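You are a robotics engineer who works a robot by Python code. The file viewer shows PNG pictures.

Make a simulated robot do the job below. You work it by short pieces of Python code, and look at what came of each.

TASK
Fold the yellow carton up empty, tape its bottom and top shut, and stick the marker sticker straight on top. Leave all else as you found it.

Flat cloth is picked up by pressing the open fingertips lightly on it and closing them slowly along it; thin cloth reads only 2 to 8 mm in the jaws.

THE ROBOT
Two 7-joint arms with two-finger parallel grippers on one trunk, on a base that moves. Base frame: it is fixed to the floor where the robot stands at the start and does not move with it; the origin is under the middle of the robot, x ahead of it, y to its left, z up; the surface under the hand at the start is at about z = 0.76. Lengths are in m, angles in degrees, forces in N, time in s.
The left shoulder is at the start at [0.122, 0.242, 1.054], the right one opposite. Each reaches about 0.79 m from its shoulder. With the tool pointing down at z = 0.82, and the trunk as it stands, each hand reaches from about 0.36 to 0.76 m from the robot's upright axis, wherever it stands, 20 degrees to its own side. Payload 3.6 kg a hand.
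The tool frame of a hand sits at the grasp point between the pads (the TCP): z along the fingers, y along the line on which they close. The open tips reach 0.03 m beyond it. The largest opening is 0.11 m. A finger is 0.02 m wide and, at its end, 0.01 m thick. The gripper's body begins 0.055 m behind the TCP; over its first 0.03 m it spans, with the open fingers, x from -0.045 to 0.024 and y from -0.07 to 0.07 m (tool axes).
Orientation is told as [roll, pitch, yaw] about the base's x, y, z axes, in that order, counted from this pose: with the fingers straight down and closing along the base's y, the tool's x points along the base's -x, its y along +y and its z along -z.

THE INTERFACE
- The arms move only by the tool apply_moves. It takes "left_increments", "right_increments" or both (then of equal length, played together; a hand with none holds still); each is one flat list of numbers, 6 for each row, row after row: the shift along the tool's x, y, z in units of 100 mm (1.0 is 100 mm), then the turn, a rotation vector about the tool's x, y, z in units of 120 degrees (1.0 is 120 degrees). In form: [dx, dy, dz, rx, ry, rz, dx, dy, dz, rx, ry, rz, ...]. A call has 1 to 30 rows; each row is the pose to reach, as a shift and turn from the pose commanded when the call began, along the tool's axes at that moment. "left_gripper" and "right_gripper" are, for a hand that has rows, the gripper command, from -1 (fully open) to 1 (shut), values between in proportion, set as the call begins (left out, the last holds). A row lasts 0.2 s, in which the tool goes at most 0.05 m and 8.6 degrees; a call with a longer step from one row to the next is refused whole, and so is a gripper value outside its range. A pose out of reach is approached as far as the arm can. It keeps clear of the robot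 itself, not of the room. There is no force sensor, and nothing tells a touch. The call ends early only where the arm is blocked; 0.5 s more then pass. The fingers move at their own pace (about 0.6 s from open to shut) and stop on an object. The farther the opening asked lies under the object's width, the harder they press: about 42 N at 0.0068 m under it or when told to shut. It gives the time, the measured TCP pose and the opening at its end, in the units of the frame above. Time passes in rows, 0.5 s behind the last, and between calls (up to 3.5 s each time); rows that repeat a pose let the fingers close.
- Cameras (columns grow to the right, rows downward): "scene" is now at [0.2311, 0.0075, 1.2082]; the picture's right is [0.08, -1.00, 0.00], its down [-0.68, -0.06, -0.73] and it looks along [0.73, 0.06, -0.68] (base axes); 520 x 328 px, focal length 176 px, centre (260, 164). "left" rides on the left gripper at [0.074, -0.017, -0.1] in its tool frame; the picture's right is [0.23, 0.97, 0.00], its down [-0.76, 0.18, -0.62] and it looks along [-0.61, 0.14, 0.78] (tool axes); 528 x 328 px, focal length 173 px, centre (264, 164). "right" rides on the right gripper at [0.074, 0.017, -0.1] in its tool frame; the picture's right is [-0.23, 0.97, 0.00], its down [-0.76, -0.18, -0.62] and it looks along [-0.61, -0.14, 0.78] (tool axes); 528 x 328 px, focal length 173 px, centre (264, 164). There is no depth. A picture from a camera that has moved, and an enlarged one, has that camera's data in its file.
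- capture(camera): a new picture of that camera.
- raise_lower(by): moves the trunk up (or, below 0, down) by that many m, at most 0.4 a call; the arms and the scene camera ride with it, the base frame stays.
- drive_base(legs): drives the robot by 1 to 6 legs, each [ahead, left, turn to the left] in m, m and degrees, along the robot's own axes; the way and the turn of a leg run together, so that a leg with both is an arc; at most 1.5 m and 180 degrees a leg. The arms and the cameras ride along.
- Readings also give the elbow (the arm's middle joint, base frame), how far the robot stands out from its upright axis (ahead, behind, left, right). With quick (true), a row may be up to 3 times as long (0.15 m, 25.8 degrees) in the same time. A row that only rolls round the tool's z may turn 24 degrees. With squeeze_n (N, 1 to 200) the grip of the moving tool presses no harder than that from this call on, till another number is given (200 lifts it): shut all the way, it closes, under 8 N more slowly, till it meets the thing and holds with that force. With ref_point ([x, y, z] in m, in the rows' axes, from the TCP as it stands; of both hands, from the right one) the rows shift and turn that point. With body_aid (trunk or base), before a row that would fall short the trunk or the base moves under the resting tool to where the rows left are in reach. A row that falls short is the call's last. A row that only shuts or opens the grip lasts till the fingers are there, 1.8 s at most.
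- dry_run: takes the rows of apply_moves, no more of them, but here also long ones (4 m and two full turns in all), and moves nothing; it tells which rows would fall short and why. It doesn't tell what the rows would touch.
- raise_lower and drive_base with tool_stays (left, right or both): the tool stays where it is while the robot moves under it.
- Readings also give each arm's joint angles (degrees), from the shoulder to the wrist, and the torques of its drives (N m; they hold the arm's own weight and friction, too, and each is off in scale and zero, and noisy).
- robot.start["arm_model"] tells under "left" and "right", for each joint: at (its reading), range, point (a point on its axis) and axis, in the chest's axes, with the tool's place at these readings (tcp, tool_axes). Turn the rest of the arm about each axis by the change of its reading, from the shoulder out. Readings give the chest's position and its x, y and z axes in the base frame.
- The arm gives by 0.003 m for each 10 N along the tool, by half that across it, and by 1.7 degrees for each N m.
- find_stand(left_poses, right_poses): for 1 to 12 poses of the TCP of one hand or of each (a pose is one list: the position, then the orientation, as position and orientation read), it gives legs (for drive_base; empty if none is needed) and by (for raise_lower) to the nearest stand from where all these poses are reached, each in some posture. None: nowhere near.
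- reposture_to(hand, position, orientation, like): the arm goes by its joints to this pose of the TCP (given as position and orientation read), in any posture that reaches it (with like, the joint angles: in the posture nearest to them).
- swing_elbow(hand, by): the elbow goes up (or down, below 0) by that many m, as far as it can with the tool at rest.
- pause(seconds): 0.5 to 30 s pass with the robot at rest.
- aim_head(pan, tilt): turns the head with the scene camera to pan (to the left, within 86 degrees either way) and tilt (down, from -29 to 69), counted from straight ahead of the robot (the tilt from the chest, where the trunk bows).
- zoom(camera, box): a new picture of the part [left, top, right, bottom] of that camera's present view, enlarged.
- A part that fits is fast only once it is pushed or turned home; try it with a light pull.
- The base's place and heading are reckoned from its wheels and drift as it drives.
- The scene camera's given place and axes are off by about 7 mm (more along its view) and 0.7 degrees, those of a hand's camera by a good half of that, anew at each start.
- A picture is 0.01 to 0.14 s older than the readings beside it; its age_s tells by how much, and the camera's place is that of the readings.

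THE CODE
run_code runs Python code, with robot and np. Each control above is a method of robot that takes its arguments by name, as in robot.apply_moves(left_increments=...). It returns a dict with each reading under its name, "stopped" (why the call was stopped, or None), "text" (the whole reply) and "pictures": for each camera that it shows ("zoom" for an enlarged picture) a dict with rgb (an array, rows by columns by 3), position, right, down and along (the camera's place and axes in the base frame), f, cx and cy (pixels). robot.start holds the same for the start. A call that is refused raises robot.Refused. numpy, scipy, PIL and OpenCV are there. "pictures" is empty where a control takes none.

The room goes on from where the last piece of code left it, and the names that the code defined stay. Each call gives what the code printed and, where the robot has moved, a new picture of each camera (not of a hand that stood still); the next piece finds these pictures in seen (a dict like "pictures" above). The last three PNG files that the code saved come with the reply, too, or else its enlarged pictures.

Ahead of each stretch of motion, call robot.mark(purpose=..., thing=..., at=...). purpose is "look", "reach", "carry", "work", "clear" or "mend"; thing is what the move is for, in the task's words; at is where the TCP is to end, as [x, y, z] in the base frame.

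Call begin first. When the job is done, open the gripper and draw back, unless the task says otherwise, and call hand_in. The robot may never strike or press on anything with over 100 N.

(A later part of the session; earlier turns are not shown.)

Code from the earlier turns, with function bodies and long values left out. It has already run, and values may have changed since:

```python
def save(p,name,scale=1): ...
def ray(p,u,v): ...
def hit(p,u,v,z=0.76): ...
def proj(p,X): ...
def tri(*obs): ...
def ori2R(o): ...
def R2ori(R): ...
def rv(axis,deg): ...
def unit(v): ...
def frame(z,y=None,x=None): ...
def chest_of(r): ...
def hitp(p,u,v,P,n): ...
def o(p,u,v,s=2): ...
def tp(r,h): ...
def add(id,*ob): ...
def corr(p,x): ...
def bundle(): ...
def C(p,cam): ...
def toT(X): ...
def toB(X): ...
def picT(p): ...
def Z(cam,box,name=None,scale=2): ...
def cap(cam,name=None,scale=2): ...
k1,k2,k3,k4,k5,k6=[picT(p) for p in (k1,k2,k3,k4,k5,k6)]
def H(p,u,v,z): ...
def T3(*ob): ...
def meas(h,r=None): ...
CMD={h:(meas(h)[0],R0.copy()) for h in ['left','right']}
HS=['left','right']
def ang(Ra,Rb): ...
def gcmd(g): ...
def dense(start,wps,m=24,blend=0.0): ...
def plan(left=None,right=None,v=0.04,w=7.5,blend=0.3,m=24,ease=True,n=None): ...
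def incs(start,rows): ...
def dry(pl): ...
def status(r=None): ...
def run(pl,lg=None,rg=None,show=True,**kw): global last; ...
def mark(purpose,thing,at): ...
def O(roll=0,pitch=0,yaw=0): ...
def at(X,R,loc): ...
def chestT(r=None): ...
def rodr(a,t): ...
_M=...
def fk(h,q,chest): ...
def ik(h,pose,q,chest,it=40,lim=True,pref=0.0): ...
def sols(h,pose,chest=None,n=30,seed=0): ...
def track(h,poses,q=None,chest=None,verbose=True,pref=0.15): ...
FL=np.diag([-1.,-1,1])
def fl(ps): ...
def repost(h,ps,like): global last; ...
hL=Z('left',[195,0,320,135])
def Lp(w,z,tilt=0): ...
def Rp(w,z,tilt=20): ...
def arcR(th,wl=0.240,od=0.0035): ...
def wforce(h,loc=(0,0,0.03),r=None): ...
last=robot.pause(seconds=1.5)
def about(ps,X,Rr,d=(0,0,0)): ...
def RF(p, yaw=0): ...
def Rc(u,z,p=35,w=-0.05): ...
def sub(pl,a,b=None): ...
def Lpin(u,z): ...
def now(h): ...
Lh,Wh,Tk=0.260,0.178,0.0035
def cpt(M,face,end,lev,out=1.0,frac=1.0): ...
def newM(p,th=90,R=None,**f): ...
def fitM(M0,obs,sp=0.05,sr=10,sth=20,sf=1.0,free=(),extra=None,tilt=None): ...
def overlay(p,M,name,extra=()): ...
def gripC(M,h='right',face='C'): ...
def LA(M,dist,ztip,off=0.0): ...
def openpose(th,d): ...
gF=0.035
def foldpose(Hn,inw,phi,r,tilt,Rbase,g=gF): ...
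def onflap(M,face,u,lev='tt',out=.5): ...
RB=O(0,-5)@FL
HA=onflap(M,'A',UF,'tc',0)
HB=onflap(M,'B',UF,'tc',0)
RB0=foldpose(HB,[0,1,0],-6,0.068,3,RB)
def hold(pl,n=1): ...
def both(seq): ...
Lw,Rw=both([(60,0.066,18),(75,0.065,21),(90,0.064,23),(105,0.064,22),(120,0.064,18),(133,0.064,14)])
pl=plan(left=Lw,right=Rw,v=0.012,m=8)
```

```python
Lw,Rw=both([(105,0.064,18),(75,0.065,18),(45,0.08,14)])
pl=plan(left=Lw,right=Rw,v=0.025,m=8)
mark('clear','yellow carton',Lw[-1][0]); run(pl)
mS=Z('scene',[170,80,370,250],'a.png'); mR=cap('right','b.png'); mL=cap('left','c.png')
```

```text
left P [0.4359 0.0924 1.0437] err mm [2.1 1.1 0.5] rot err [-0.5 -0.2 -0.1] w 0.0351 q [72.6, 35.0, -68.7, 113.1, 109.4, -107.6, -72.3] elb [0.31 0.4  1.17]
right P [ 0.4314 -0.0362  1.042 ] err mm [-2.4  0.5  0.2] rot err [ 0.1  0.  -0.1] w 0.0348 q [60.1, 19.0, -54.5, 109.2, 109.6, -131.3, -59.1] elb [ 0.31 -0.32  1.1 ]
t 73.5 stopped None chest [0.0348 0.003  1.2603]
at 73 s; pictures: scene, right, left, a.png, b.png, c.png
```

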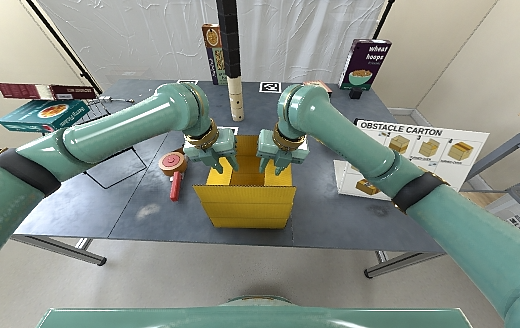

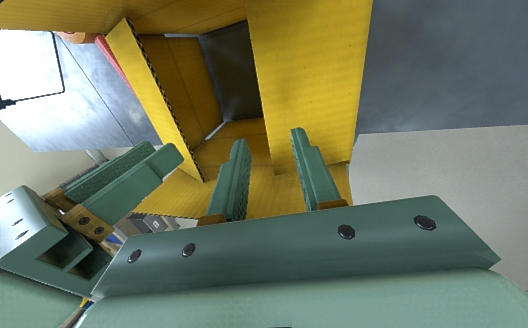

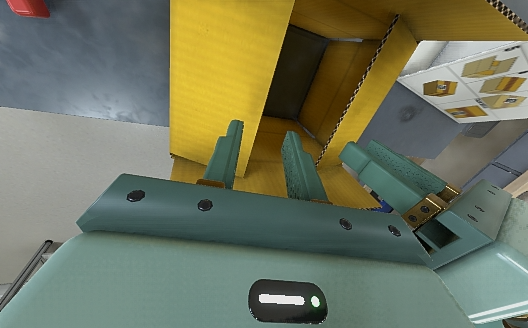

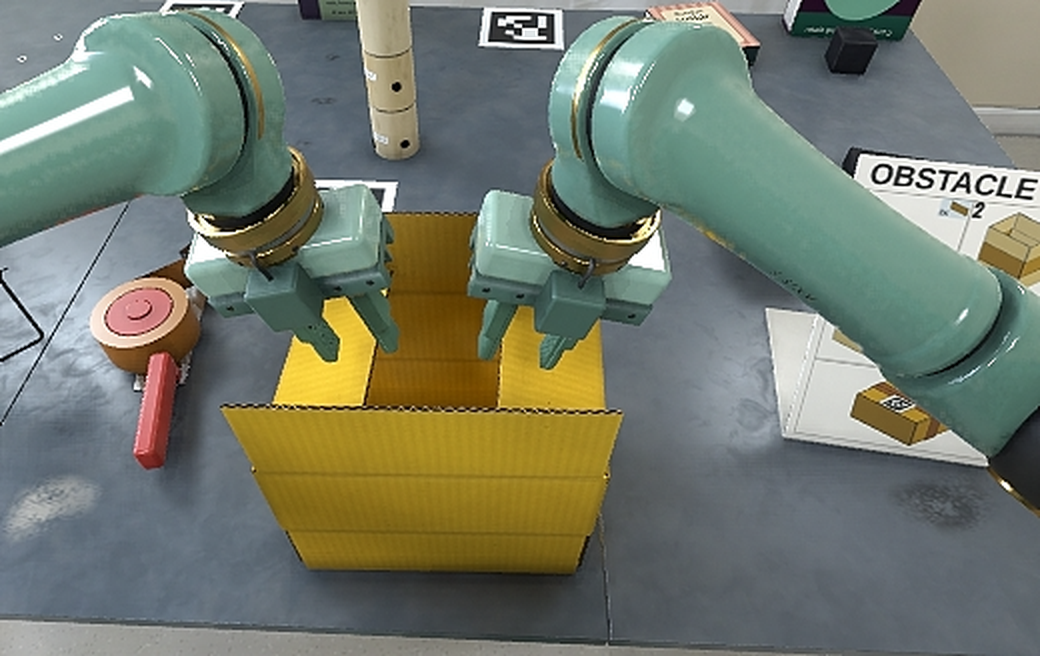

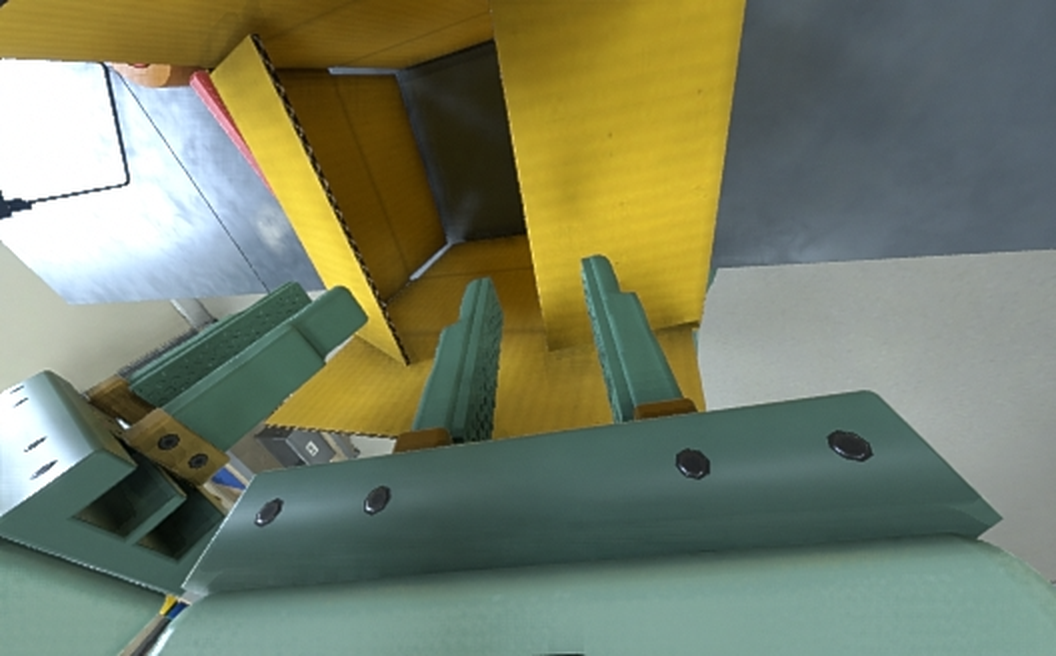

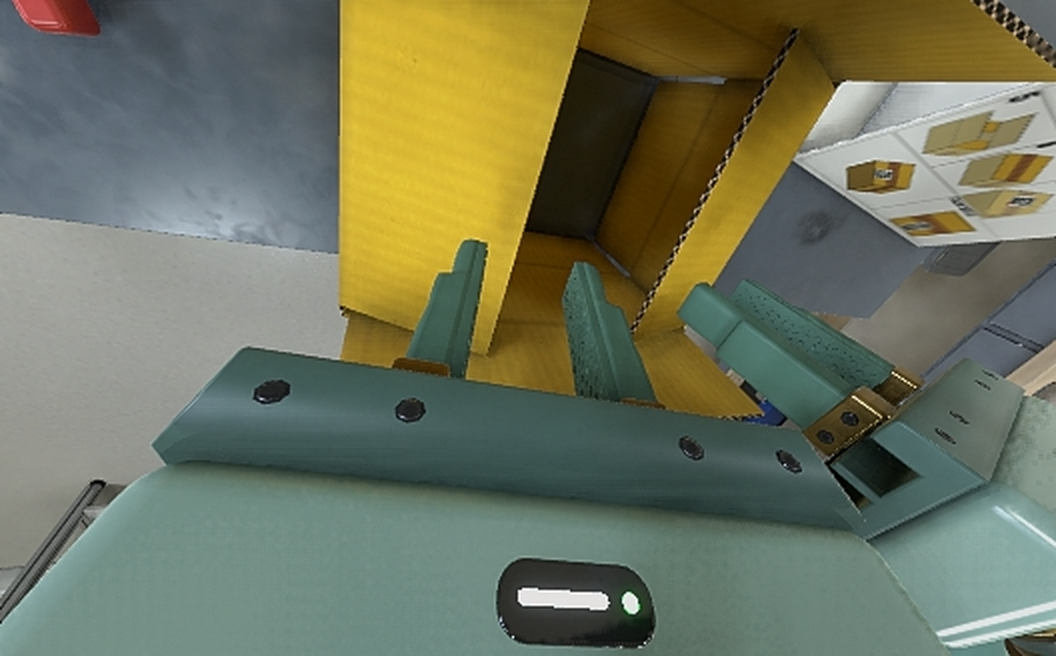

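```python
M=newM([0.462,0.014,0.9024],84,At=75,Bt=75)
obs=[(mS,220,408,('D','A','tt')),(mS,623,413,('D','B','tt')),(mS,308,570,('D','A','bt')),(mS,576,573,('D','B','bt')),(mS,609,475,('D','B','tc')),(mS,253,472,('D','A','tc')),(mS,589,533,('D','B','bc')),(mS,285,531,('D','A','bc')),
(mR,250,34,('A','C','tt')),(mR,406,365,('A','D','tt')),(mR,549,351,('B','D','tt')),(mR,448,243,('A','D','bt',0)),(mR,399,72,('A','C','bt',0)),(mR,698,322,('B','D','tc')),
(mL,799,29,('B','C','tt')),(mL,489,355,('A','D','tt')),(mL,762,416,('D','B','tt',0)),(mL,593,238,('D','B','bt',0)),(mL,342,308,('A','D','tc')),(mL,836,83,('B','C','tc'))]
def ontable(M): return [(cpt(M,f_,e,'bt',.5)[2]-0.7605)/0.001 for f_,e in (('C','A'),('C','B'),('D','A'),('D','B'))]
M=fitM(M,obs,extra=ontable,free=('At','Bt','Ct','Dt'))
overlay(mS,M,'a.png');overlay(mR,M,'b.png');overlay(mL,M,'c.png')
```

```text
fit p [0.4619 0.0259 0.9019] rot [-0.1  0.1 -1. ] th 87.4 {'At': np.float64(64.8), 'Bt': np.float64(68.5), 'Ct': np.float64(-0.0), 'Dt': np.float64(-2.9), 'Ab': np.float64(0.2), 'Bb': np.float64(-0.0), 'Cb': np.float64(-0.0), 'Db': np.float64(-0.0)}
res [1.  1.2 1.8 0.8 1.7 1.1 1.  1.9 1.  1.5 1.6 1.9 3.3 3.5 1.9 0.8 2.3 4.6 3.9 2. ]
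at 73 s; pictures: a.png, b.png, c.png
```

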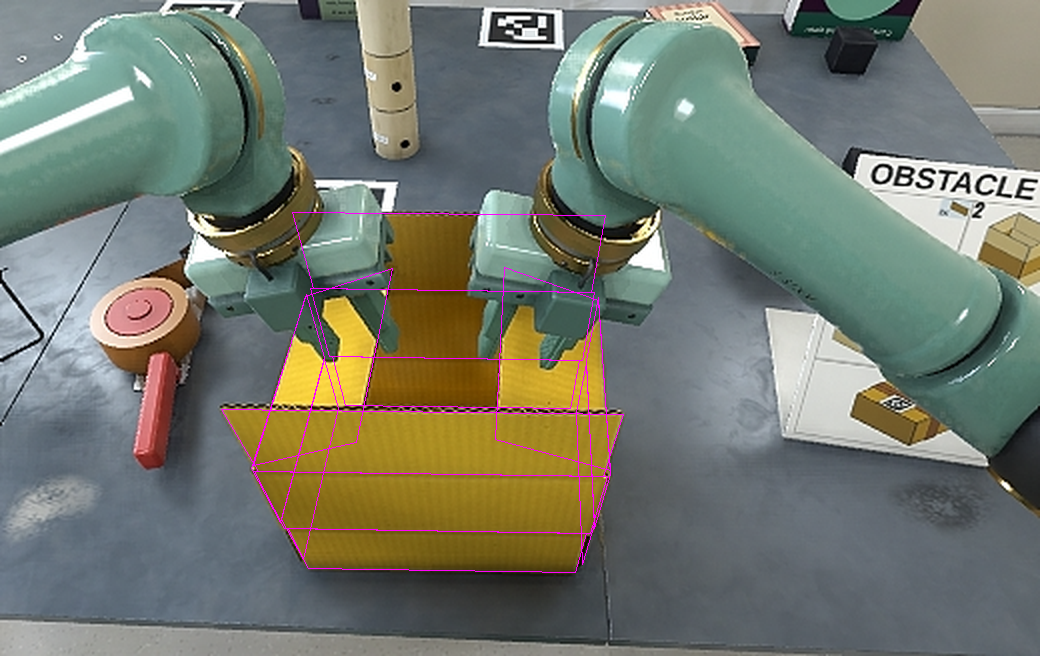

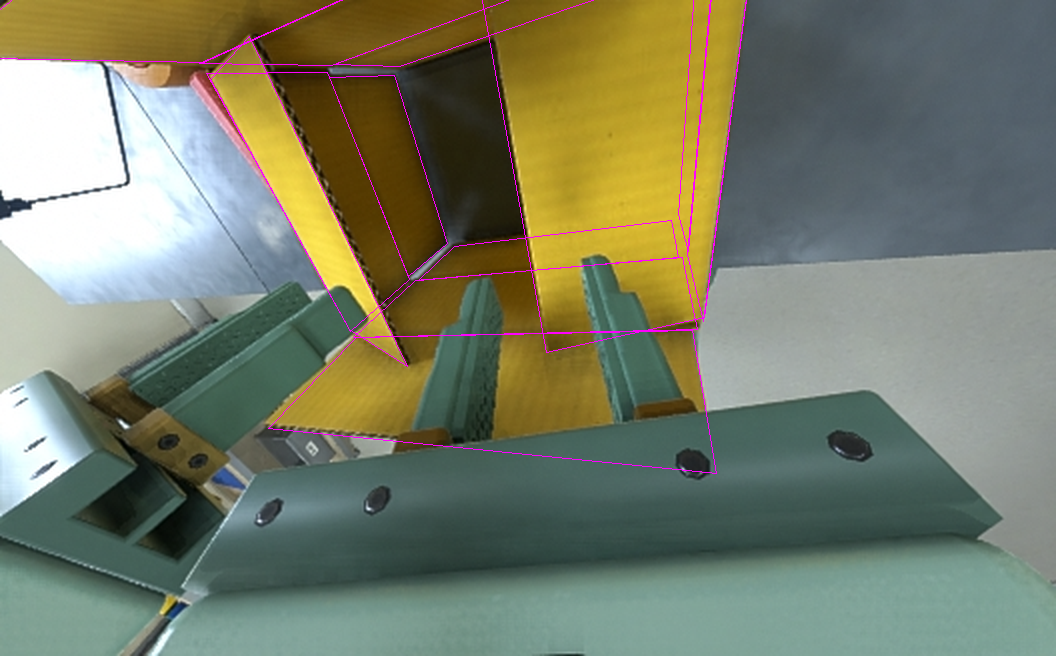

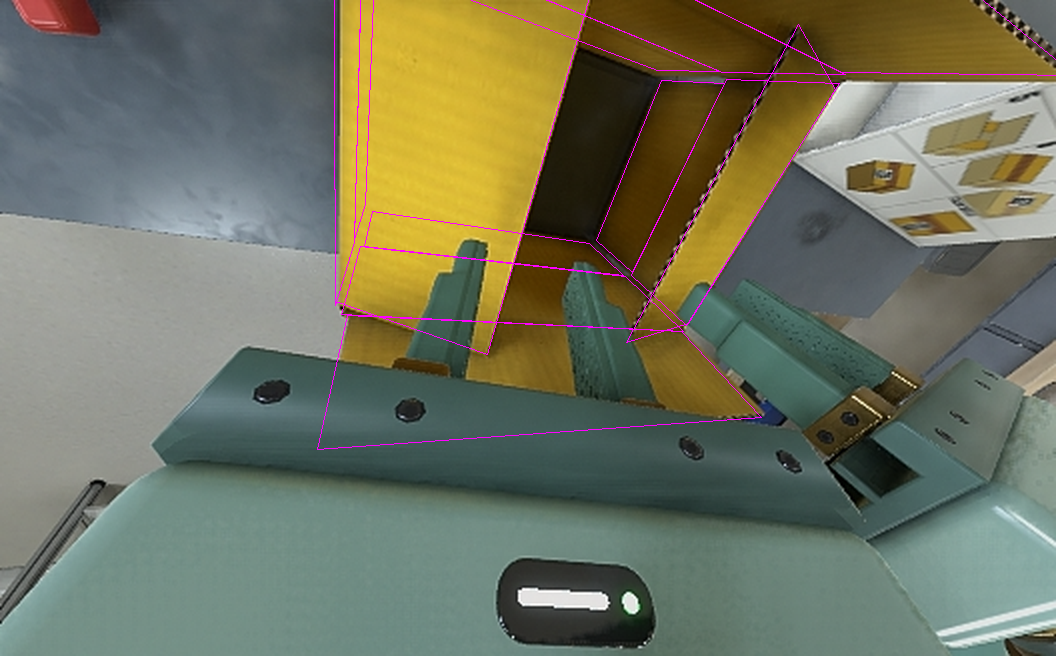

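```python
def handboxes(h,g):
    s=-1 if h=='left' else 1
    B={'body':([-0.024,-0.066,-0.115],[0.024,0.066,-0.055]),'conn':([-0.045,-0.02,-0.105],[-0.02,0.02,-0.06]),'cam':([0.068,s*0.017-0.022,-0.135],[0.11,s*0.017+0.022,-0.09]),'arm':([0.03,-0.01,-0.14],[0.08,0.02,-0.12])}
    for sg in (-1,1):
        B['f%d'%sg]=([-0.01,min(sg*g/2,sg*(g/2+0.01)),0.005],[0.01,max(sg*g/2,sg*(g/2+0.01)),0.03])
        B['F%d'%sg]=([-0.011,min(sg*g/2,sg*(g/2+0.018)),-0.055],[0.011,max(sg*g/2,sg*(g/2+0.018)),0.005])
    return B
class Box:
    def __init__(s,P,R,lo,hi,name): s.P=np.array(P,float);s.R=R;s.lo=np.array(lo,float);s.hi=np.array(hi,float);s.name=name
    def sd(s,X):
        q=np.abs((X-s.P)@s.R-(s.lo+s.hi)/2)-(s.hi-s.lo)/2; return np.linalg.norm(np.maximum(q,0),axis=1)+np.minimum(q.max(1),0)
    def pts(s):
        ax=[np.linspace(a,b,int(min(14,max(2,np.ceil((b-a)/0.015)+1)))) for a,b in zip(s.lo,s.hi)]
        G=np.array(np.meshgrid(*ax)).reshape(3,-1).T; return G@s.R.T+s.P,0.0
class Cap:
    def __init__(s,a,b,r,name): s.a=np.array(a,float);s.b=np.array(b,float);s.r=r;s.name=name
    def sd(s,X):
        d=s.b-s.a;t=np.clip((X-s.a)@d/max(d@d,1e-9),0,1); return np.linalg.norm(X-s.a-t[:,None]*d,axis=1)-s.r
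    def pts(s): return s.a+np.linspace(0,1,15)[:,None]*(s.b-s.a),s.r
def handgeo(h,ps,g): 
    P,R=ps; return [Box(P,R,lo,hi,h[0]+'.'+k) for k,(lo,hi) in handboxes(h,g).items()]+[Cap(P-0.14*R[:,2],P-0.16*R[:,2],0.044,h[0]+'.ring'),Cap(P-0.19*R[:,2],P-0.195*R[:,2],0.055,h[0]+'.wrist')]
def armgeo(h,q,g,chest=None):
    P,R,pts,_=fk(h,q,chest or chestT()); return handgeo(h,(P,R),g)+[Cap(pts[3],pts[5],0.045,h[0]+'.fore'),Cap(pts[3],pts[3],0.06,h[0]+'.elbow'),Cap(pts[1],pts[3],0.05,h[0]+'.upper')]
def clear(A,B,k=1):
    out=[]
    for a in A:
        X,r=a.pts()
        for b in B:
            Y,r2=b.pts(); out.append((round(float(min(b.sd(X).min()-r,a.sd(Y).min()-r2)),3),a.name,b.name))
    return sorted(out)[:k]
# tape gun frame: origin on the roller's axis in the middle of the tape; a toward the roller, b up, n toward the side plate
hub=np.array([0.6499,0.393]);rol=np.array([0.7644,0.3529]);bld=np.array([0.7544,0.3801])
save(hL,'a.png',2); save(k3,'b.png',2)
print(last['chest position'])
```

```text
[0.1601, 0.3338, 1.2603]
at 73 s; pictures: a.png, b.png
```

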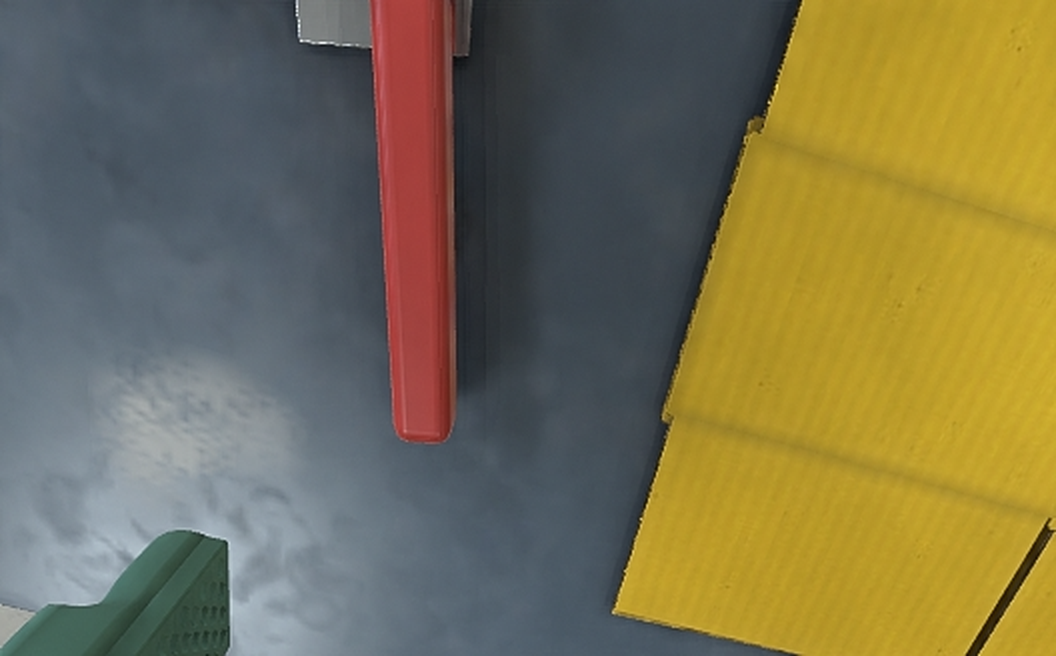

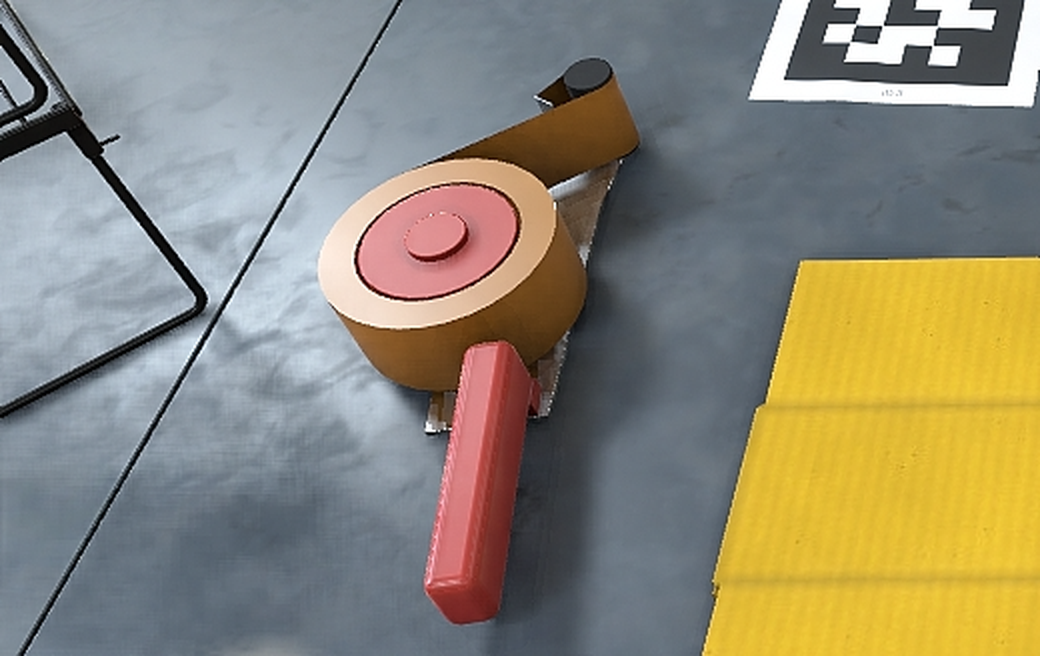

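```python
zt=0.805
pts=[H(hL,u,v,zt) for u,v in [(372,0),(450,0),(394,436),(452,436),(423,441)]]
for x in pts: print(x)
print('plate',H(hL,299,42,0.762),H(hL,469,54,0.762))
print('handle end',T3((k3,447,587),(k4,740,60),(k6,412,58)),'front',T3((k3,484,344),(k4,676,330),(k6,486,386)))
print('roll rim',[np.round(np.linalg.norm(H(k3,u,v,0.8135)[:2]-hub),4) for u,v in [(319,268),(554,215),(480,157),(400,328)]])
print('roller rim',[np.round(H(k3,u,v,0.8144)[:2]-rol,4) for u,v in [(564,81),(612,71),(596,58),(580,96)]], H(k3,639,147,0.763))
print('blade',H(k3,533,96,0.811),H(k4,605,577,0.811),H(k3,552,104,0.811))
```

```text
[0.5884 0.3651 0.805 ]
[0.5936 0.3431 0.805 ]
[0.4691 0.3455 0.805 ]
[0.4742 0.3241 0.805 ]
[0.4698 0.3345 0.805 ]
plate [0.5745 0.3952 0.762 ] [0.5846 0.3393 0.762 ]
handle end (array([0.4705, 0.3367, 0.8018]), [0.0008, 0.0007, 0.0001]) front (array([0.5955, 0.3581, 0.8058]), [0.0005, 0.0004, 0.0002])
roll rim [np.float64(0.0544), np.float64(0.0522), np.float64(0.0569), np.float64(0.0518)]
roller rim [array([-0.0035,  0.0115]), array([ 0.0041, -0.0115]), array([ 0.0141, -0.0006]), array([-0.0147,  0.0001])] [0.7635 0.3409 0.763 ]
blade [0.7532 0.3794 0.811 ] [0.7525 0.3782 0.811 ] [0.7473 0.3679 0.811 ]
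at 73 s; pictures: none, as the robot has not moved
```

```python
ga=np.array([np.cos(np.radians(9.2)),np.sin(np.radians(9.2)),0]); gb=np.cross([0,0,1.],ga)
GUN0=(np.array([0.7644,0.3529,0.788]),np.array([ga,gb,[0,0,1.]]).T)   # columns a,b,open side
def grasp_in_gun(beta,camfront,aT=-0.205,oT=0.006):
    b=np.radians(beta); z=np.array([np.sin(b),0,-np.cos(b)]); x=np.array([np.cos(b),0,np.sin(b)])*(1 if camfront else -1)
    return np.array([aT,0.029,oT]),frame(z,x=x)
def mul(A,B): return A[0]+A[1]@B[0],A[1]@B[1]
def inv(A): return -A[1].T@A[0],A[1].T
def gunpose(X,tau,yaw=0):
    t=rv([0,0,1],yaw)@np.array([0,1.,0]);up=np.array([0,0,1.]);c,s_=np.cos(np.radians(tau)),np.sin(np.radians(tau))
    a=-c*t-s_*up;b=-s_*t+c*up; return np.array(X,float),np.array([a,b,np.cross(a,b)]).T
def gungeo(G):
    P,R=G; return [Box(P,R,[-0.294,0.018,-0.017],[-0.166,0.040,0.017],'g.handle'),Box(P,R,[-0.161,0.004,-0.028],[-0.053,0.112,0.032],'g.roll'),Box(P,R,[-0.06,-0.013,-0.028],[0.013,0.03,0.026],'g.nose')]
def RH(u,w,z,p,yaw=0):  # right hand pointing ahead and down, camera up; lower edge of the tips at (u,w,z)
    a=np.radians(p); R=rv([0,0,1],yaw)@frame([np.cos(a),0,-np.sin(a)],x=[0,0,1]); return at([u,w,z],R,[-0.01,0,0.03])
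def best(h,ps,q0,chest=None,others=None,g=0.0):
    """postures of the present wrist family, over the elbow's swing"""
    chest=chest or chestT(); out=[]
    for j3 in (-120,-100,-80,-60,-40,-20,0):
        qq=np.array(q0,float); qq[2]=j3; qq[0]=q0[0]+(q0[2]-j3)*0.5
        q,e,a,pts=ik(h,ps,qq,chest,it=80); rg=_M[h][5]
        if e<0.002 and a<1: out.append((np.round(q).astype(int),int(np.minimum(q-rg[:,0],rg[:,1]-q).min()),np.round(pts[3],2),clear(armgeo(h,q,g,chest),others)[0] if others else None))
    return out
UB,WB,ZT=0.462,0.03,0.9565
HP=RH(UB+0.008,0.0,ZT,27,0);HP2=RH(UB-0.045,0.0,ZT,27,0)
for x in best('right',HP,[30,20,-50,110,20,-90,-40]): print('hold',x)
qh=ik('right',HP,[30,20,-50,110,20,-90,-40],chestT())[0]; qh2=ik('right',HP2,qh,chestT())[0]; print(np.round(qh),np.round(qh2))
for cf in (True,False):
    GI=grasp_in_gun(30,cf); print('camfront',cf)
    keys=[('pick',GUN0,qh),('start',gunpose([UB,WB-0.147,ZT-0.045],90),qh),('corner',gunpose([UB,WB-0.11,ZT+0.013],90),qh),('mid',gunpose([UB,WB,ZT+0.013],75),qh2),('endtop',gunpose([UB,WB+0.13,ZT+0.013],50),qh2),('wall',gunpose([UB,WB+0.147,ZT-0.045],35),qh2),('cut',gunpose([UB,WB+0.147,ZT-0.055],65),qh2)]
    for n,G,qr in keys:
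        ss=[s_ for s_ in sols('left',mul(G,GI),n=14)]
        print(n,[(np.round(q).astype(int).tolist(),clear(armgeo('left',q,0.022)+gungeo(G),armgeo('right',qr,0))[0]) for q,e in ss if q[5]<0][:3])
```

```text
hold (array([  65,   14, -101,  113,   38, -124,  -37]), 31, array([ 0.32, -0.28,  1.1 ]), None)
hold (array([  58,   15,  -93,  113,   31, -123,  -46]), 31, array([ 0.3 , -0.29,  1.07]), None)
hold (array([  50,   14,  -86,  113,   24, -120,  -56]), 31, array([ 0.27, -0.29,  1.04]), None)
hold (array([  43,   14,  -79,  113,   16, -116,  -65]), 31, array([ 0.25, -0.28,  1.02]), None)
hold (array([  36,   12,  -73,  113,   10, -112,  -74]), 31, array([ 0.22, -0.28,  1.  ]), None)
hold (array([  31,   10,  -67,  113,    4, -107,  -82]), 31, array([ 0.2 , -0.27,  0.98]), None)
hold (array([  25,    7,  -62,  113,   -2, -103,  -89]), 30, array([ 0.17, -0.25,  0.97]), None)
[  40.   13.  -76.  113.   13. -114.  -69.] [  33.   12.  -78.  120.   10. -122.  -67.]
camfront True
pick [([74, -22, 116, 74, -27, -46, 114], (0.059, 'l.elbow', 'r.wrist')), ([52, 45, -78, 74, 50, -51, -109], (0.222, 'l.wrist', 'r.body'))]
start [([50, -22, -65, 92, 24, -131, 106], (-0.048, 'l.fore', 'r.wrist'))]
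corner []
mid [([36, -7, -36, 134, 35, -137, 88], (0.0, 'l.cam', 'r.cam'))]
endtop [([-35, 100, 27, 141, 23, -42, 138], (0.102, 'g.roll', 'r.body')), ([59, 85, -63, 141, 36, -46, 122], (0.102, 'g.roll', 'r.body')), ([12, 34, 8, 141, 68, -87, 79], (0.102, 'g.roll', 'r.body'))]
wall [([-18, 63, 6, 126, 52, -20, 77], (0.117, 'g.roll', 'r.body')), ([-3, 20, 23, 126, 82, -69, 47], (0.117, 'g.roll', 'r.body')), ([116, -1, 144, 126, 5, -131, -55], (0.117, 'g.roll', 'r.body'))]
cut [([-53, 116, 35, 142, 20, -63, 150], (0.084, 'g.roll', 'r.body')), ([49, 71, -58, 142, 35, -70, 115], (0.084, 'g.roll', 'r.body')), ([11, 28, -5, 142, 51, -92, 73], (0.084, 'g.roll', 'r.body'))]
camfront False
pick [([29, 32, -33, 74, 42, -65, 50], (0.222, 'l.wrist', 'r.body')), ([49, 44, -73, 74, 50, -52, 69], (0.222, 'l.wrist', 'r.body')), ([23, 10, 3, 74, 27, -73, 25], (0.21, 'l.fore', 'r.body'))]
start [([58, -19, -71, 92, 38, -136, -61], (-0.026, 'l.fore', 'r.wrist'))]
corner [([53, -21, -58, 101, 34, -144, -73], (-0.019, 'l.fore', 'r.wrist'))]
mid [([44, 3, -42, 134, 49, -143, -73], (0.01, 'g.nose', 'r.f-1'))]
endtop [([23, 79, -24, 141, 43, -50, -68], (0.102, 'g.roll', 'r.body')), ([11, 44, 4, 141, 65, -79, -96], (0.102, 'g.roll', 'r.body'))]
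wall [([-19, 72, 2, 126, 24, -14, -74], (0.117, 'g.roll', 'r.body')), ([-11, 41, 14, 126, 75, -44, -126], (0.117, 'g.roll', 'r.body')), ([-19, 81, -4, 126, -20, -14, -24], (0.117, 'g.roll', 'r.body'))]
cut [([31, 65, -37, 142, 39, -73, -74], (0.084, 'g.roll', 'r.body'))]
at 73 s; pictures: none, as the robot has not moved
```

```python
def bestq(h,ps,seeds,chest=None,others=None,g=0.0,extra=()):
    chest=chest or chestT(); rg=_M[h][5]; out=None
    for qq in seeds:
        q,e,a,pts=ik(h,ps,qq,chest,it=50,pref=0.1)
        if e<0.003 and a<1.5 and q[5]<0:
            m=np.minimum(q-rg[:,0],rg[:,1]-q).min()
            if out is None or m>out[1]: out=(q,m)
    if out is None: return None
    return np.round(out[0]).astype(int).tolist(),int(out[1]),(clear(armgeo(h,out[0],g,chest)+list(extra),others)[0] if others else None)
seeds=[[60,20,-70,90,j5,-110,j7] for j5 in (30,110) for j7 in (-100,0,100)]
for beta,aT in ((45,-0.255),(60,-0.265),(70,-0.268)):
    GI=grasp_in_gun(beta,True,aT,0.004); print('beta',beta)
    keys=[('pick',GUN0,qh),('start',gunpose([UB,WB-0.147,ZT-0.045],90),qh),('corner',gunpose([UB,WB-0.11,ZT+0.013],85),qh),('mid',gunpose([UB,WB,ZT+0.013],65),qh2),('endtop',gunpose([UB,WB+0.13,ZT+0.013],45),qh2),('wall',gunpose([UB,WB+0.147,ZT-0.045],35),qh2),('cut',gunpose([UB,WB+0.147,ZT-0.055],65),qh2)]
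    for n,G,qr in keys: print('  ',n,bestq('left',mul(G,GI),seeds,others=armgeo('right',qr,0),g=0.022))
```

```text
beta 45
   pick ([49, 52, -89, 89, 13, -51, -70], 54, (0.204, 'l.wrist', 'r.body'))
   start ([107, -14, -93, 87, 95, -114, 138], 9, (0.069, 'l.body', 'r.cam'))
   corner ([118, 0, -92, 100, 101, -108, 138], 22, (0.1, 'l.f1', 'r.cam'))
   mid ([88, 44, -65, 134, 87, -103, 128], 10, (0.102, 'l.cam', 'r.cam'))
   endtop ([37, 94, -32, 127, 101, -32, 63], 16, (0.248, 'l.upper', 'r.wrist'))
   wall ([3, 39, 25, 115, 108, -82, 50], 28, (0.248, 'l.upper', 'r.wrist'))
   cut ([51, 72, -39, 136, 79, -75, 93], 7, (0.18, 'l.cam', 'r.body'))
beta 60
   pick ([42, 50, -90, 88, -14, -59, -46], 55, (0.214, 'l.wrist', 'r.body'))
   start ([111, -14, -91, 77, 111, -108, 126], 9, (0.09, 'l.body', 'r.cam'))
   corner ([119, 0, -90, 91, 117, -104, 125], 23, (0.102, 'l.f1', 'r.cam'))
   mid ([98, 46, -70, 124, 106, -94, 114], 20, (0.148, 'l.cam', 'r.cam'))
   endtop ([101, 87, -89, 116, 132, -56, 48], 28, (0.248, 'l.upper', 'r.wrist'))
   wall ([12, 46, 19, 104, 125, -98, 53], 38, (0.248, 'l.upper', 'r.wrist'))
   cut ([68, 71, -49, 126, 105, -83, 83], 17, (0.221, 'l.cam', 'r.body'))
beta 70
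   pick ([27, 47, -72, 84, -34, -58, -43], 60, (0.228, 'l.wrist', 'r.body'))
   start ([111, -15, -89, 69, 121, -110, 119], 8, (0.1, 'l.F1', 'r.cam'))
   corner ([118, -1, -88, 83, 127, -106, 119], 22, (0.101, 'l.f1', 'r.cam'))
   mid ([101, 45, -72, 116, 119, -94, 106], 27, (0.151, 'l.f-1', 'r.cam'))
   endtop ([37, 61, -4, 108, 135, -104, 71], 29, (0.248, 'l.upper', 'r.wrist'))
   wall ([19, 52, 11, 96, 137, -105, 53], 27, (0.248, 'l.upper', 'r.wrist'))
   cut ([77, 68, -56, 119, 119, -91, 80], 25, (0.224, 'l.f-1', 'r.body'))
at 73 s; pictures: none, as the robot has not moved
```

```python
def boxgeo(M,flaps=('Ct','Dt'),walls=True):
    out=[]
    for face,ends in {'A':'CD','B':'DC','C':'BA','D':'AB'}.items():
        for lv,nm in ((('bc','tc'),face+'w'),(('tcf','tt'),face+'t'),(('bcf','bt'),face+'b')):
            if (nm[1]=='w' and walls) or nm in flaps:
                p0=cpt(M,face,ends[0],lv[0],0.5);p1=cpt(M,face,ends[1],lv[0],0.5);p2=cpt(M,face,ends[0],lv[1],0.5)
                e=unit(p1-p0);d=unit(p2-p0-e*((p2-p0)@e))
                out.append(Box(p0,np.array([e,d,np.cross(e,d)]).T,[0,0,-Tk/2],[np.linalg.norm(p1-p0),np.linalg.norm(p2-p0),Tk/2],nm))
    return out
def checkplan(pl,gl,gr,env=(),step=1,extraL=None):
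    n=len(next(iter(pl.values()))); worst={}
    for i in range(0,n,step):
        G={h:handgeo(h,pl[h][i] if h in pl else CMD[h],g) for h,g in (('left',gl),('right',gr))}
        if extraL: G['left']+=extraL(pl['left'][i] if 'left' in pl else CMD['left'])
        for k,c in [('hands',clear(G['left'],G['right'])[0])]+([(h,clear(G[h],env)[0]) for h in HS if h in pl] if env else []):
            if k not in worst or c[0]<worst[k][0][0]: worst[k]=(c,i)
    print(worst)
def push(Hn,inw,phi,r,R,dz=0.0):
    a=np.radians(phi); up=np.array([0,0,1.]); inw=np.array(inw,float)
    d=np.cos(a)*up+np.sin(a)*inw; n=np.sin(a)*up-np.cos(a)*inw
    return at(np.array(Hn)+r*d+(Tk+0.01*abs(R[:,0]@n)-dz)*n,R,[0,0,0.03])
def Rfw(p,yaw=0): return RH(0,0,0,p,yaw)[1]
def hinge(M,face,w):
    a=cpt(M,face,0.,'tc',0);b=cpt(M,face,1.,'tc',0); return a+(b-a)*(w-a[1])/(b[1]-a[1])
HD=hinge(M,'D',0.01);HC=hinge(M,'C',0.05); print(HD,HC)
cA=onflap(M,'A',0.50,'tc',0);cB=onflap(M,'B',0.50,'tc',0);wc=(cA[1]+cB[1])/2; print(cA,cB)
Rv=O()@FL
RD0=push(HD,[1,0,0],-9,0.08,Rfw(52,-1))
Rw=[(np.array([0.425,-0.05,1.095]),CMD['right'][1]),(np.array([0.36,-0.06,1.10]),Rfw(62)),(RD0[0]+[-0.004,-0.02,0.02],RD0[1]),RD0]
Lw=[(np.array([0.45,0.10,1.06]),O(-10,-3)@FL),(np.array([0.49,0.055,1.055]),O(-3)@FL),(np.array([0.502,wc,1.03]),Rv),(np.array([0.502,wc,0.975]),Rv)]
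pl=plan(left=Lw,right=Rw,v=0.03); dry(pl); checkplan(pl,0.11,0.035,boxgeo(M))
```

```text
[0.3728 0.01   0.9531] [0.5514 0.05   0.9527]
[0.5    0.1578 0.9491] [ 0.5    -0.1024  0.9496]
DRY 10 right hand would fall short: row 8, 9, 10 (row 8: the arm would meet the robot's body; short by 0.015 m and 2.0 degrees; the last pose is in reach with the trunk moved by -0.1 m; with body_aid the robot looks for a place from which the rows are in reach)
{'hands': ((0.026, 'l.F1', 'r.F-1'), 0), 'left': ((0.024, 'l.body', 'Ct'), 8), 'right': ((0.009, 'r.f-1', 'Dt'), 9)}
at 73 s; pictures: scene
```

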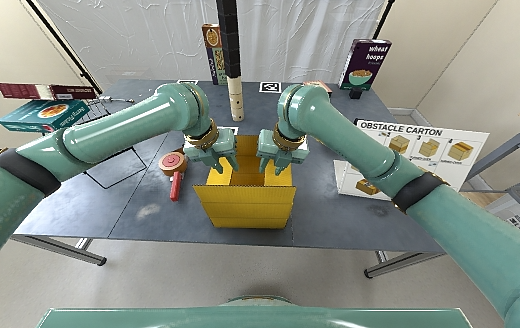

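```python
RD0=push(HD,[1,0,0],-10,0.08,Rfw(68,-1))
Rw=[(np.array([0.42,-0.05,1.098]),CMD['right'][1]),(np.array([0.36,-0.05,1.10]),Rfw(72)),(RD0[0]+[-0.004,-0.015,0.02],RD0[1]),RD0]
seqD=[(0,0.078,66),(15,0.072,61),(30,0.066,56),(45,0.063,50),(60,0.061,45),(75,0.06,40),(90,0.06,35)]
RDs=[push(HD,[1,0,0],p,r_,Rfw(pp,-1)) for p,r_,pp in seqD]
dry(plan(right=Rw+RDs+[RH(UB+0.008,0.01,ZT,27),RH(UB-0.045,0.01,ZT,35),RH(UB-0.045,0.01,ZT,27)],v=0.03,blend=0,m=6))
pl=plan(left=Lw,right=Rw,v=0.03); dry(pl); checkplan(pl,0.11,0.035,boxgeo(M))
for ps in RDs: print(clear(handgeo('right',ps,0),handgeo('left',Lw[-1],0.11))[0])
```

```text
DRY 17 right hand would fall short: row 17 (row 17: the arm would meet the robot's body; short by 0.004 m and 4.0 degrees; the last pose is in reach with the trunk moved by 0.05 m; with body_aid the robot looks for a place from which the rows are in reach)
DRY 9 every row is in reach
{'hands': ((0.026, 'l.F1', 'r.F-1'), 0), 'left': ((0.024, 'l.body', 'Ct'), 7), 'right': ((0.01, 'r.f-1', 'Dt'), 8)}
(0.037, 'r.cam', 'l.wrist')
(0.03, 'r.cam', 'l.wrist')
(0.025, 'r.cam', 'l.wrist')
(0.027, 'r.cam', 'l.wrist')
(0.033, 'r.cam', 'l.wrist')
(0.044, 'r.cam', 'l.wrist')
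(0.058, 'r.cam', 'l.wrist')
at 73 s; pictures: scene
```

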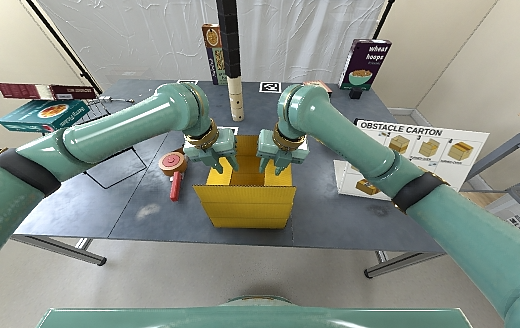

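```python
pl=plan(left=Lw,right=Rw,v=0.025)
mark('work','yellow carton',Lw[-1][0]); run(pl,lg=-1,rg=1)
mS=Z('scene',[170,80,370,250],'a.png'); mR=cap('right','b.png'); mL=cap('left','c.png')
```

```text
left P [0.5025 0.027  0.9785] err mm [ 0.5 -0.7  3.5] rot err [-0.7  0.2 -0.3] w 0.1099 q [76.1, 11.0, -78.1, 77.1, 107.7, -113.5, -79.4] elb [0.35 0.27 1.16]
right P [0.3326 0.0132 1.0577] err mm [-2.1  3.1  0.3] rot err [-0.4  0.  -0.2] w 0.0 q [82.8, 7.8, -85.6, 124.8, 114.6, -139.4, -14.5] elb [ 0.36 -0.25  1.19]
t 75.9 stopped None chest [0.0346 0.0012 1.2599]
at 76 s; pictures: scene, right, left, a.png, b.png, c.png
```

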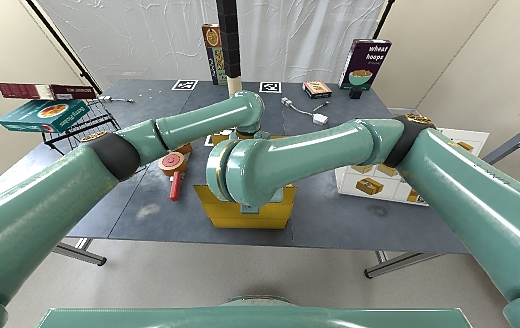

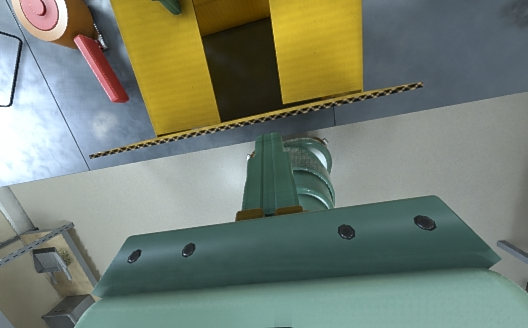

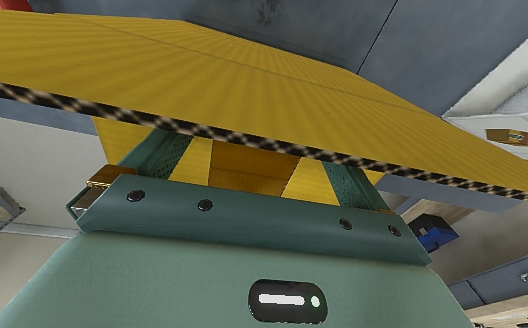

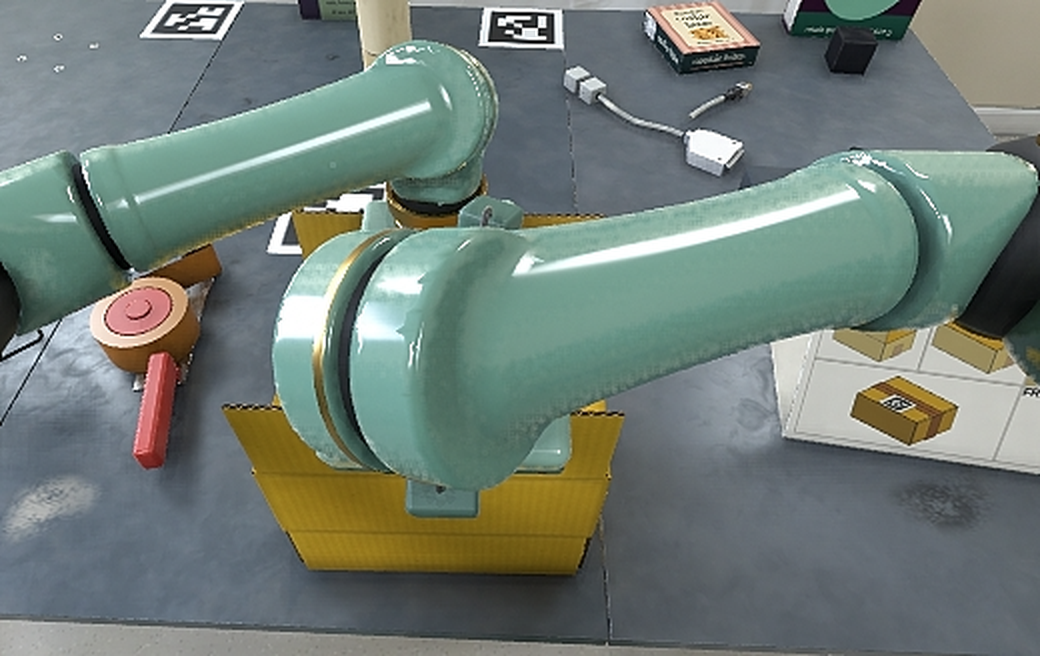

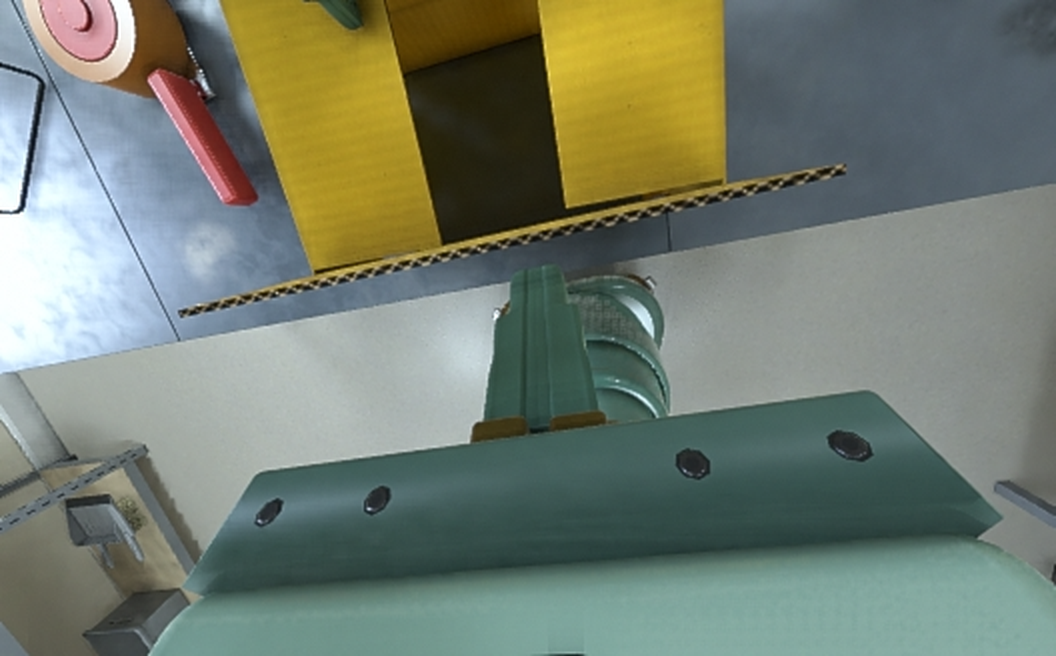

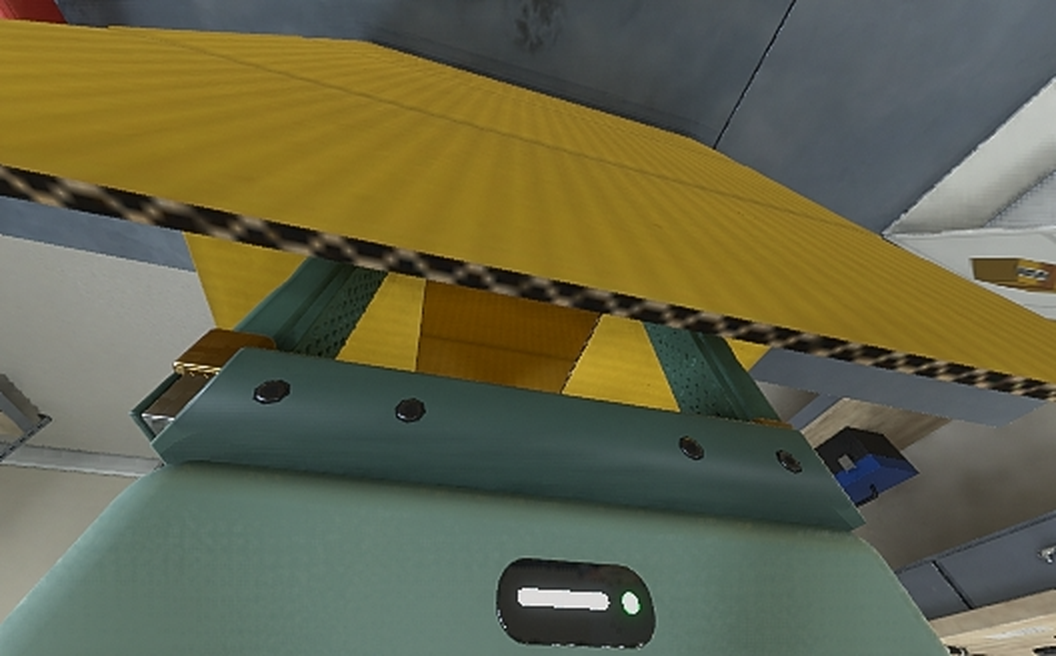

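```python
pl=plan(right=RDs[:4],v=0.012,w=4,m=8)
mark('work','yellow carton',RDs[3][0]); run(pl)
print(wforce('left'),wforce('right'))
mS=Z('scene',[170,80,370,250],'a.png'); mR=cap('right','b.png')
```

```text
left P [0.502  0.0274 0.9782] err mm [-0.  -0.3  3.2] rot err [-0.7 -0.1 -0.5] w 0.11 q [76.1, 11.1, -78.2, 77.3, 107.6, -113.6, -79.4] elb [0.35 0.27 1.16]
right P [0.3911 0.014  1.0273] err mm [-3.9  3.6  3.6] rot err [ 0.1 -0.3  0. ] w 0.0 q [76.7, 9.1, -92.5, 121.3, 85.7, -138.9, -22.2] elb [ 0.35 -0.26  1.16]
t 77.8 stopped None chest [0.0343 0.0015 1.2595]
[-1.6257 -1.1263  0.0083] [ 0.8008 -0.0712  0.6844]
at 78 s; pictures: scene, right, a.png, b.png
```

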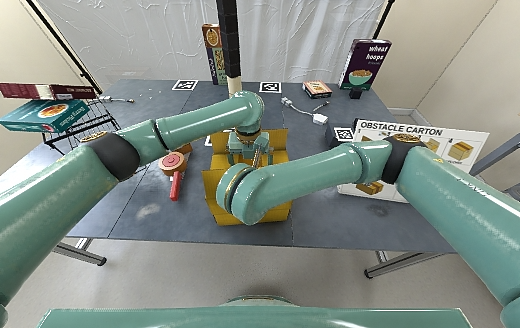

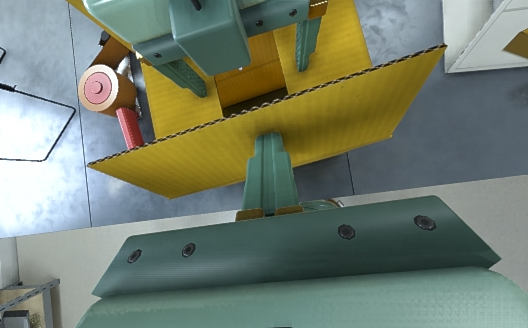

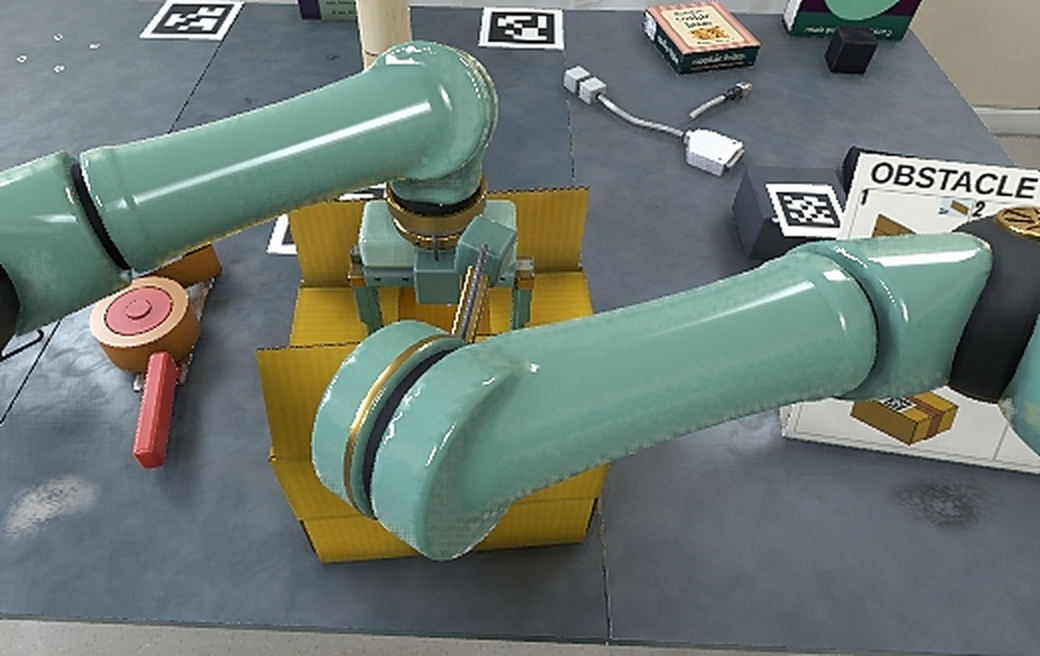

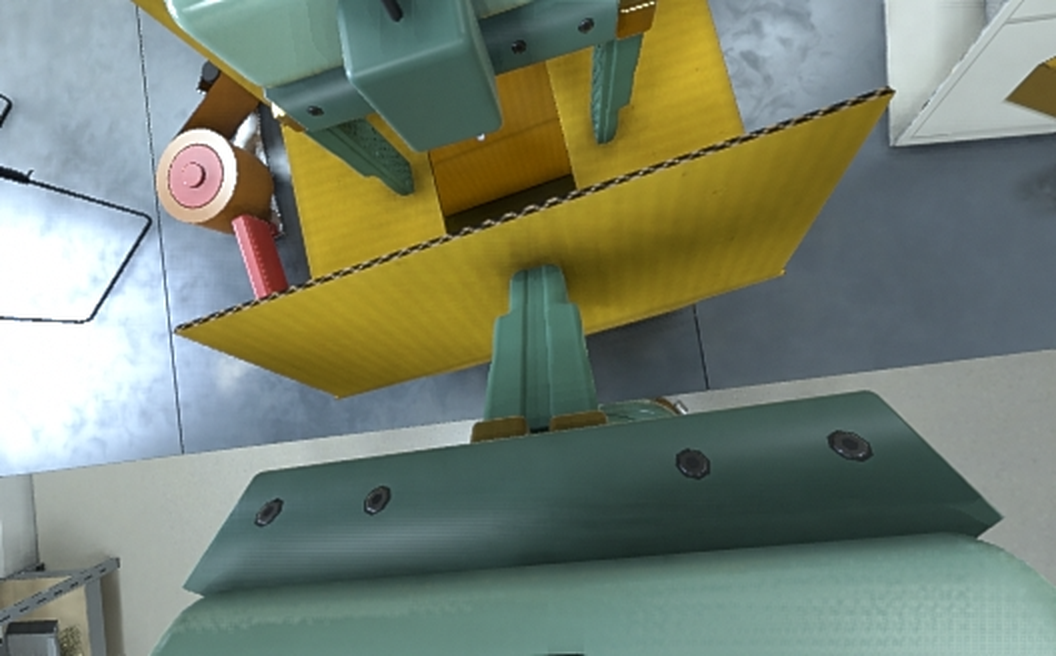

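```python
M=newM([0.478,0.03,0.902],88,R=rv([0,0,1],5),At=92,Bt=92,Dt=35)
obs=[(mS,323,563,('D','A','bt')),(mS,585,541,('D','B','bt')),(mS,271,459,('D','A','tc')),(mS,300,520,('D','A','bc')),(mS,600,497,('D','B','bc')),(mS,256,349,('D','A','tt')),(mS,288,203,('C','A','tt',0)),(mS,590,189,('C','B','tt',0)),(mS,582,266,('C','B','tc',0)),
(mR,175,331,('D','A','tt')),(mR,894,92,('D','B','tt')),(mR,338,398,('D','A','tc')),(mR,785,274,('D','B','tc'))]
M=fitM(M,obs,extra=ontable,free=('Ct','Dt','Cb','Db'))
overlay(mS,M,'a.png');overlay(mR,M,'b.png')
for f_ in 'DC': print(hinge(M,f_,0.013))
```

```text
fit p [0.4824 0.0249 0.9013] rot [-0.1  0.1  4.6] th 87.9 {'At': np.float64(92.0), 'Bt': np.float64(92.0), 'Ct': np.float64(-3.8), 'Dt': np.float64(26.5), 'Ab': np.float64(0.0), 'Bb': np.float64(0.0), 'Cb': np.float64(-7.2), 'Db': np.float64(-1.7)}
res [0.7 1.  2.  0.4 0.9 0.3 2.2 1.1 2.7 1.1 1.8 0.2 0.4]
[0.3943 0.013  0.9526]
[0.5728 0.013  0.9521]
at 78 s; pictures: a.png, b.png
```

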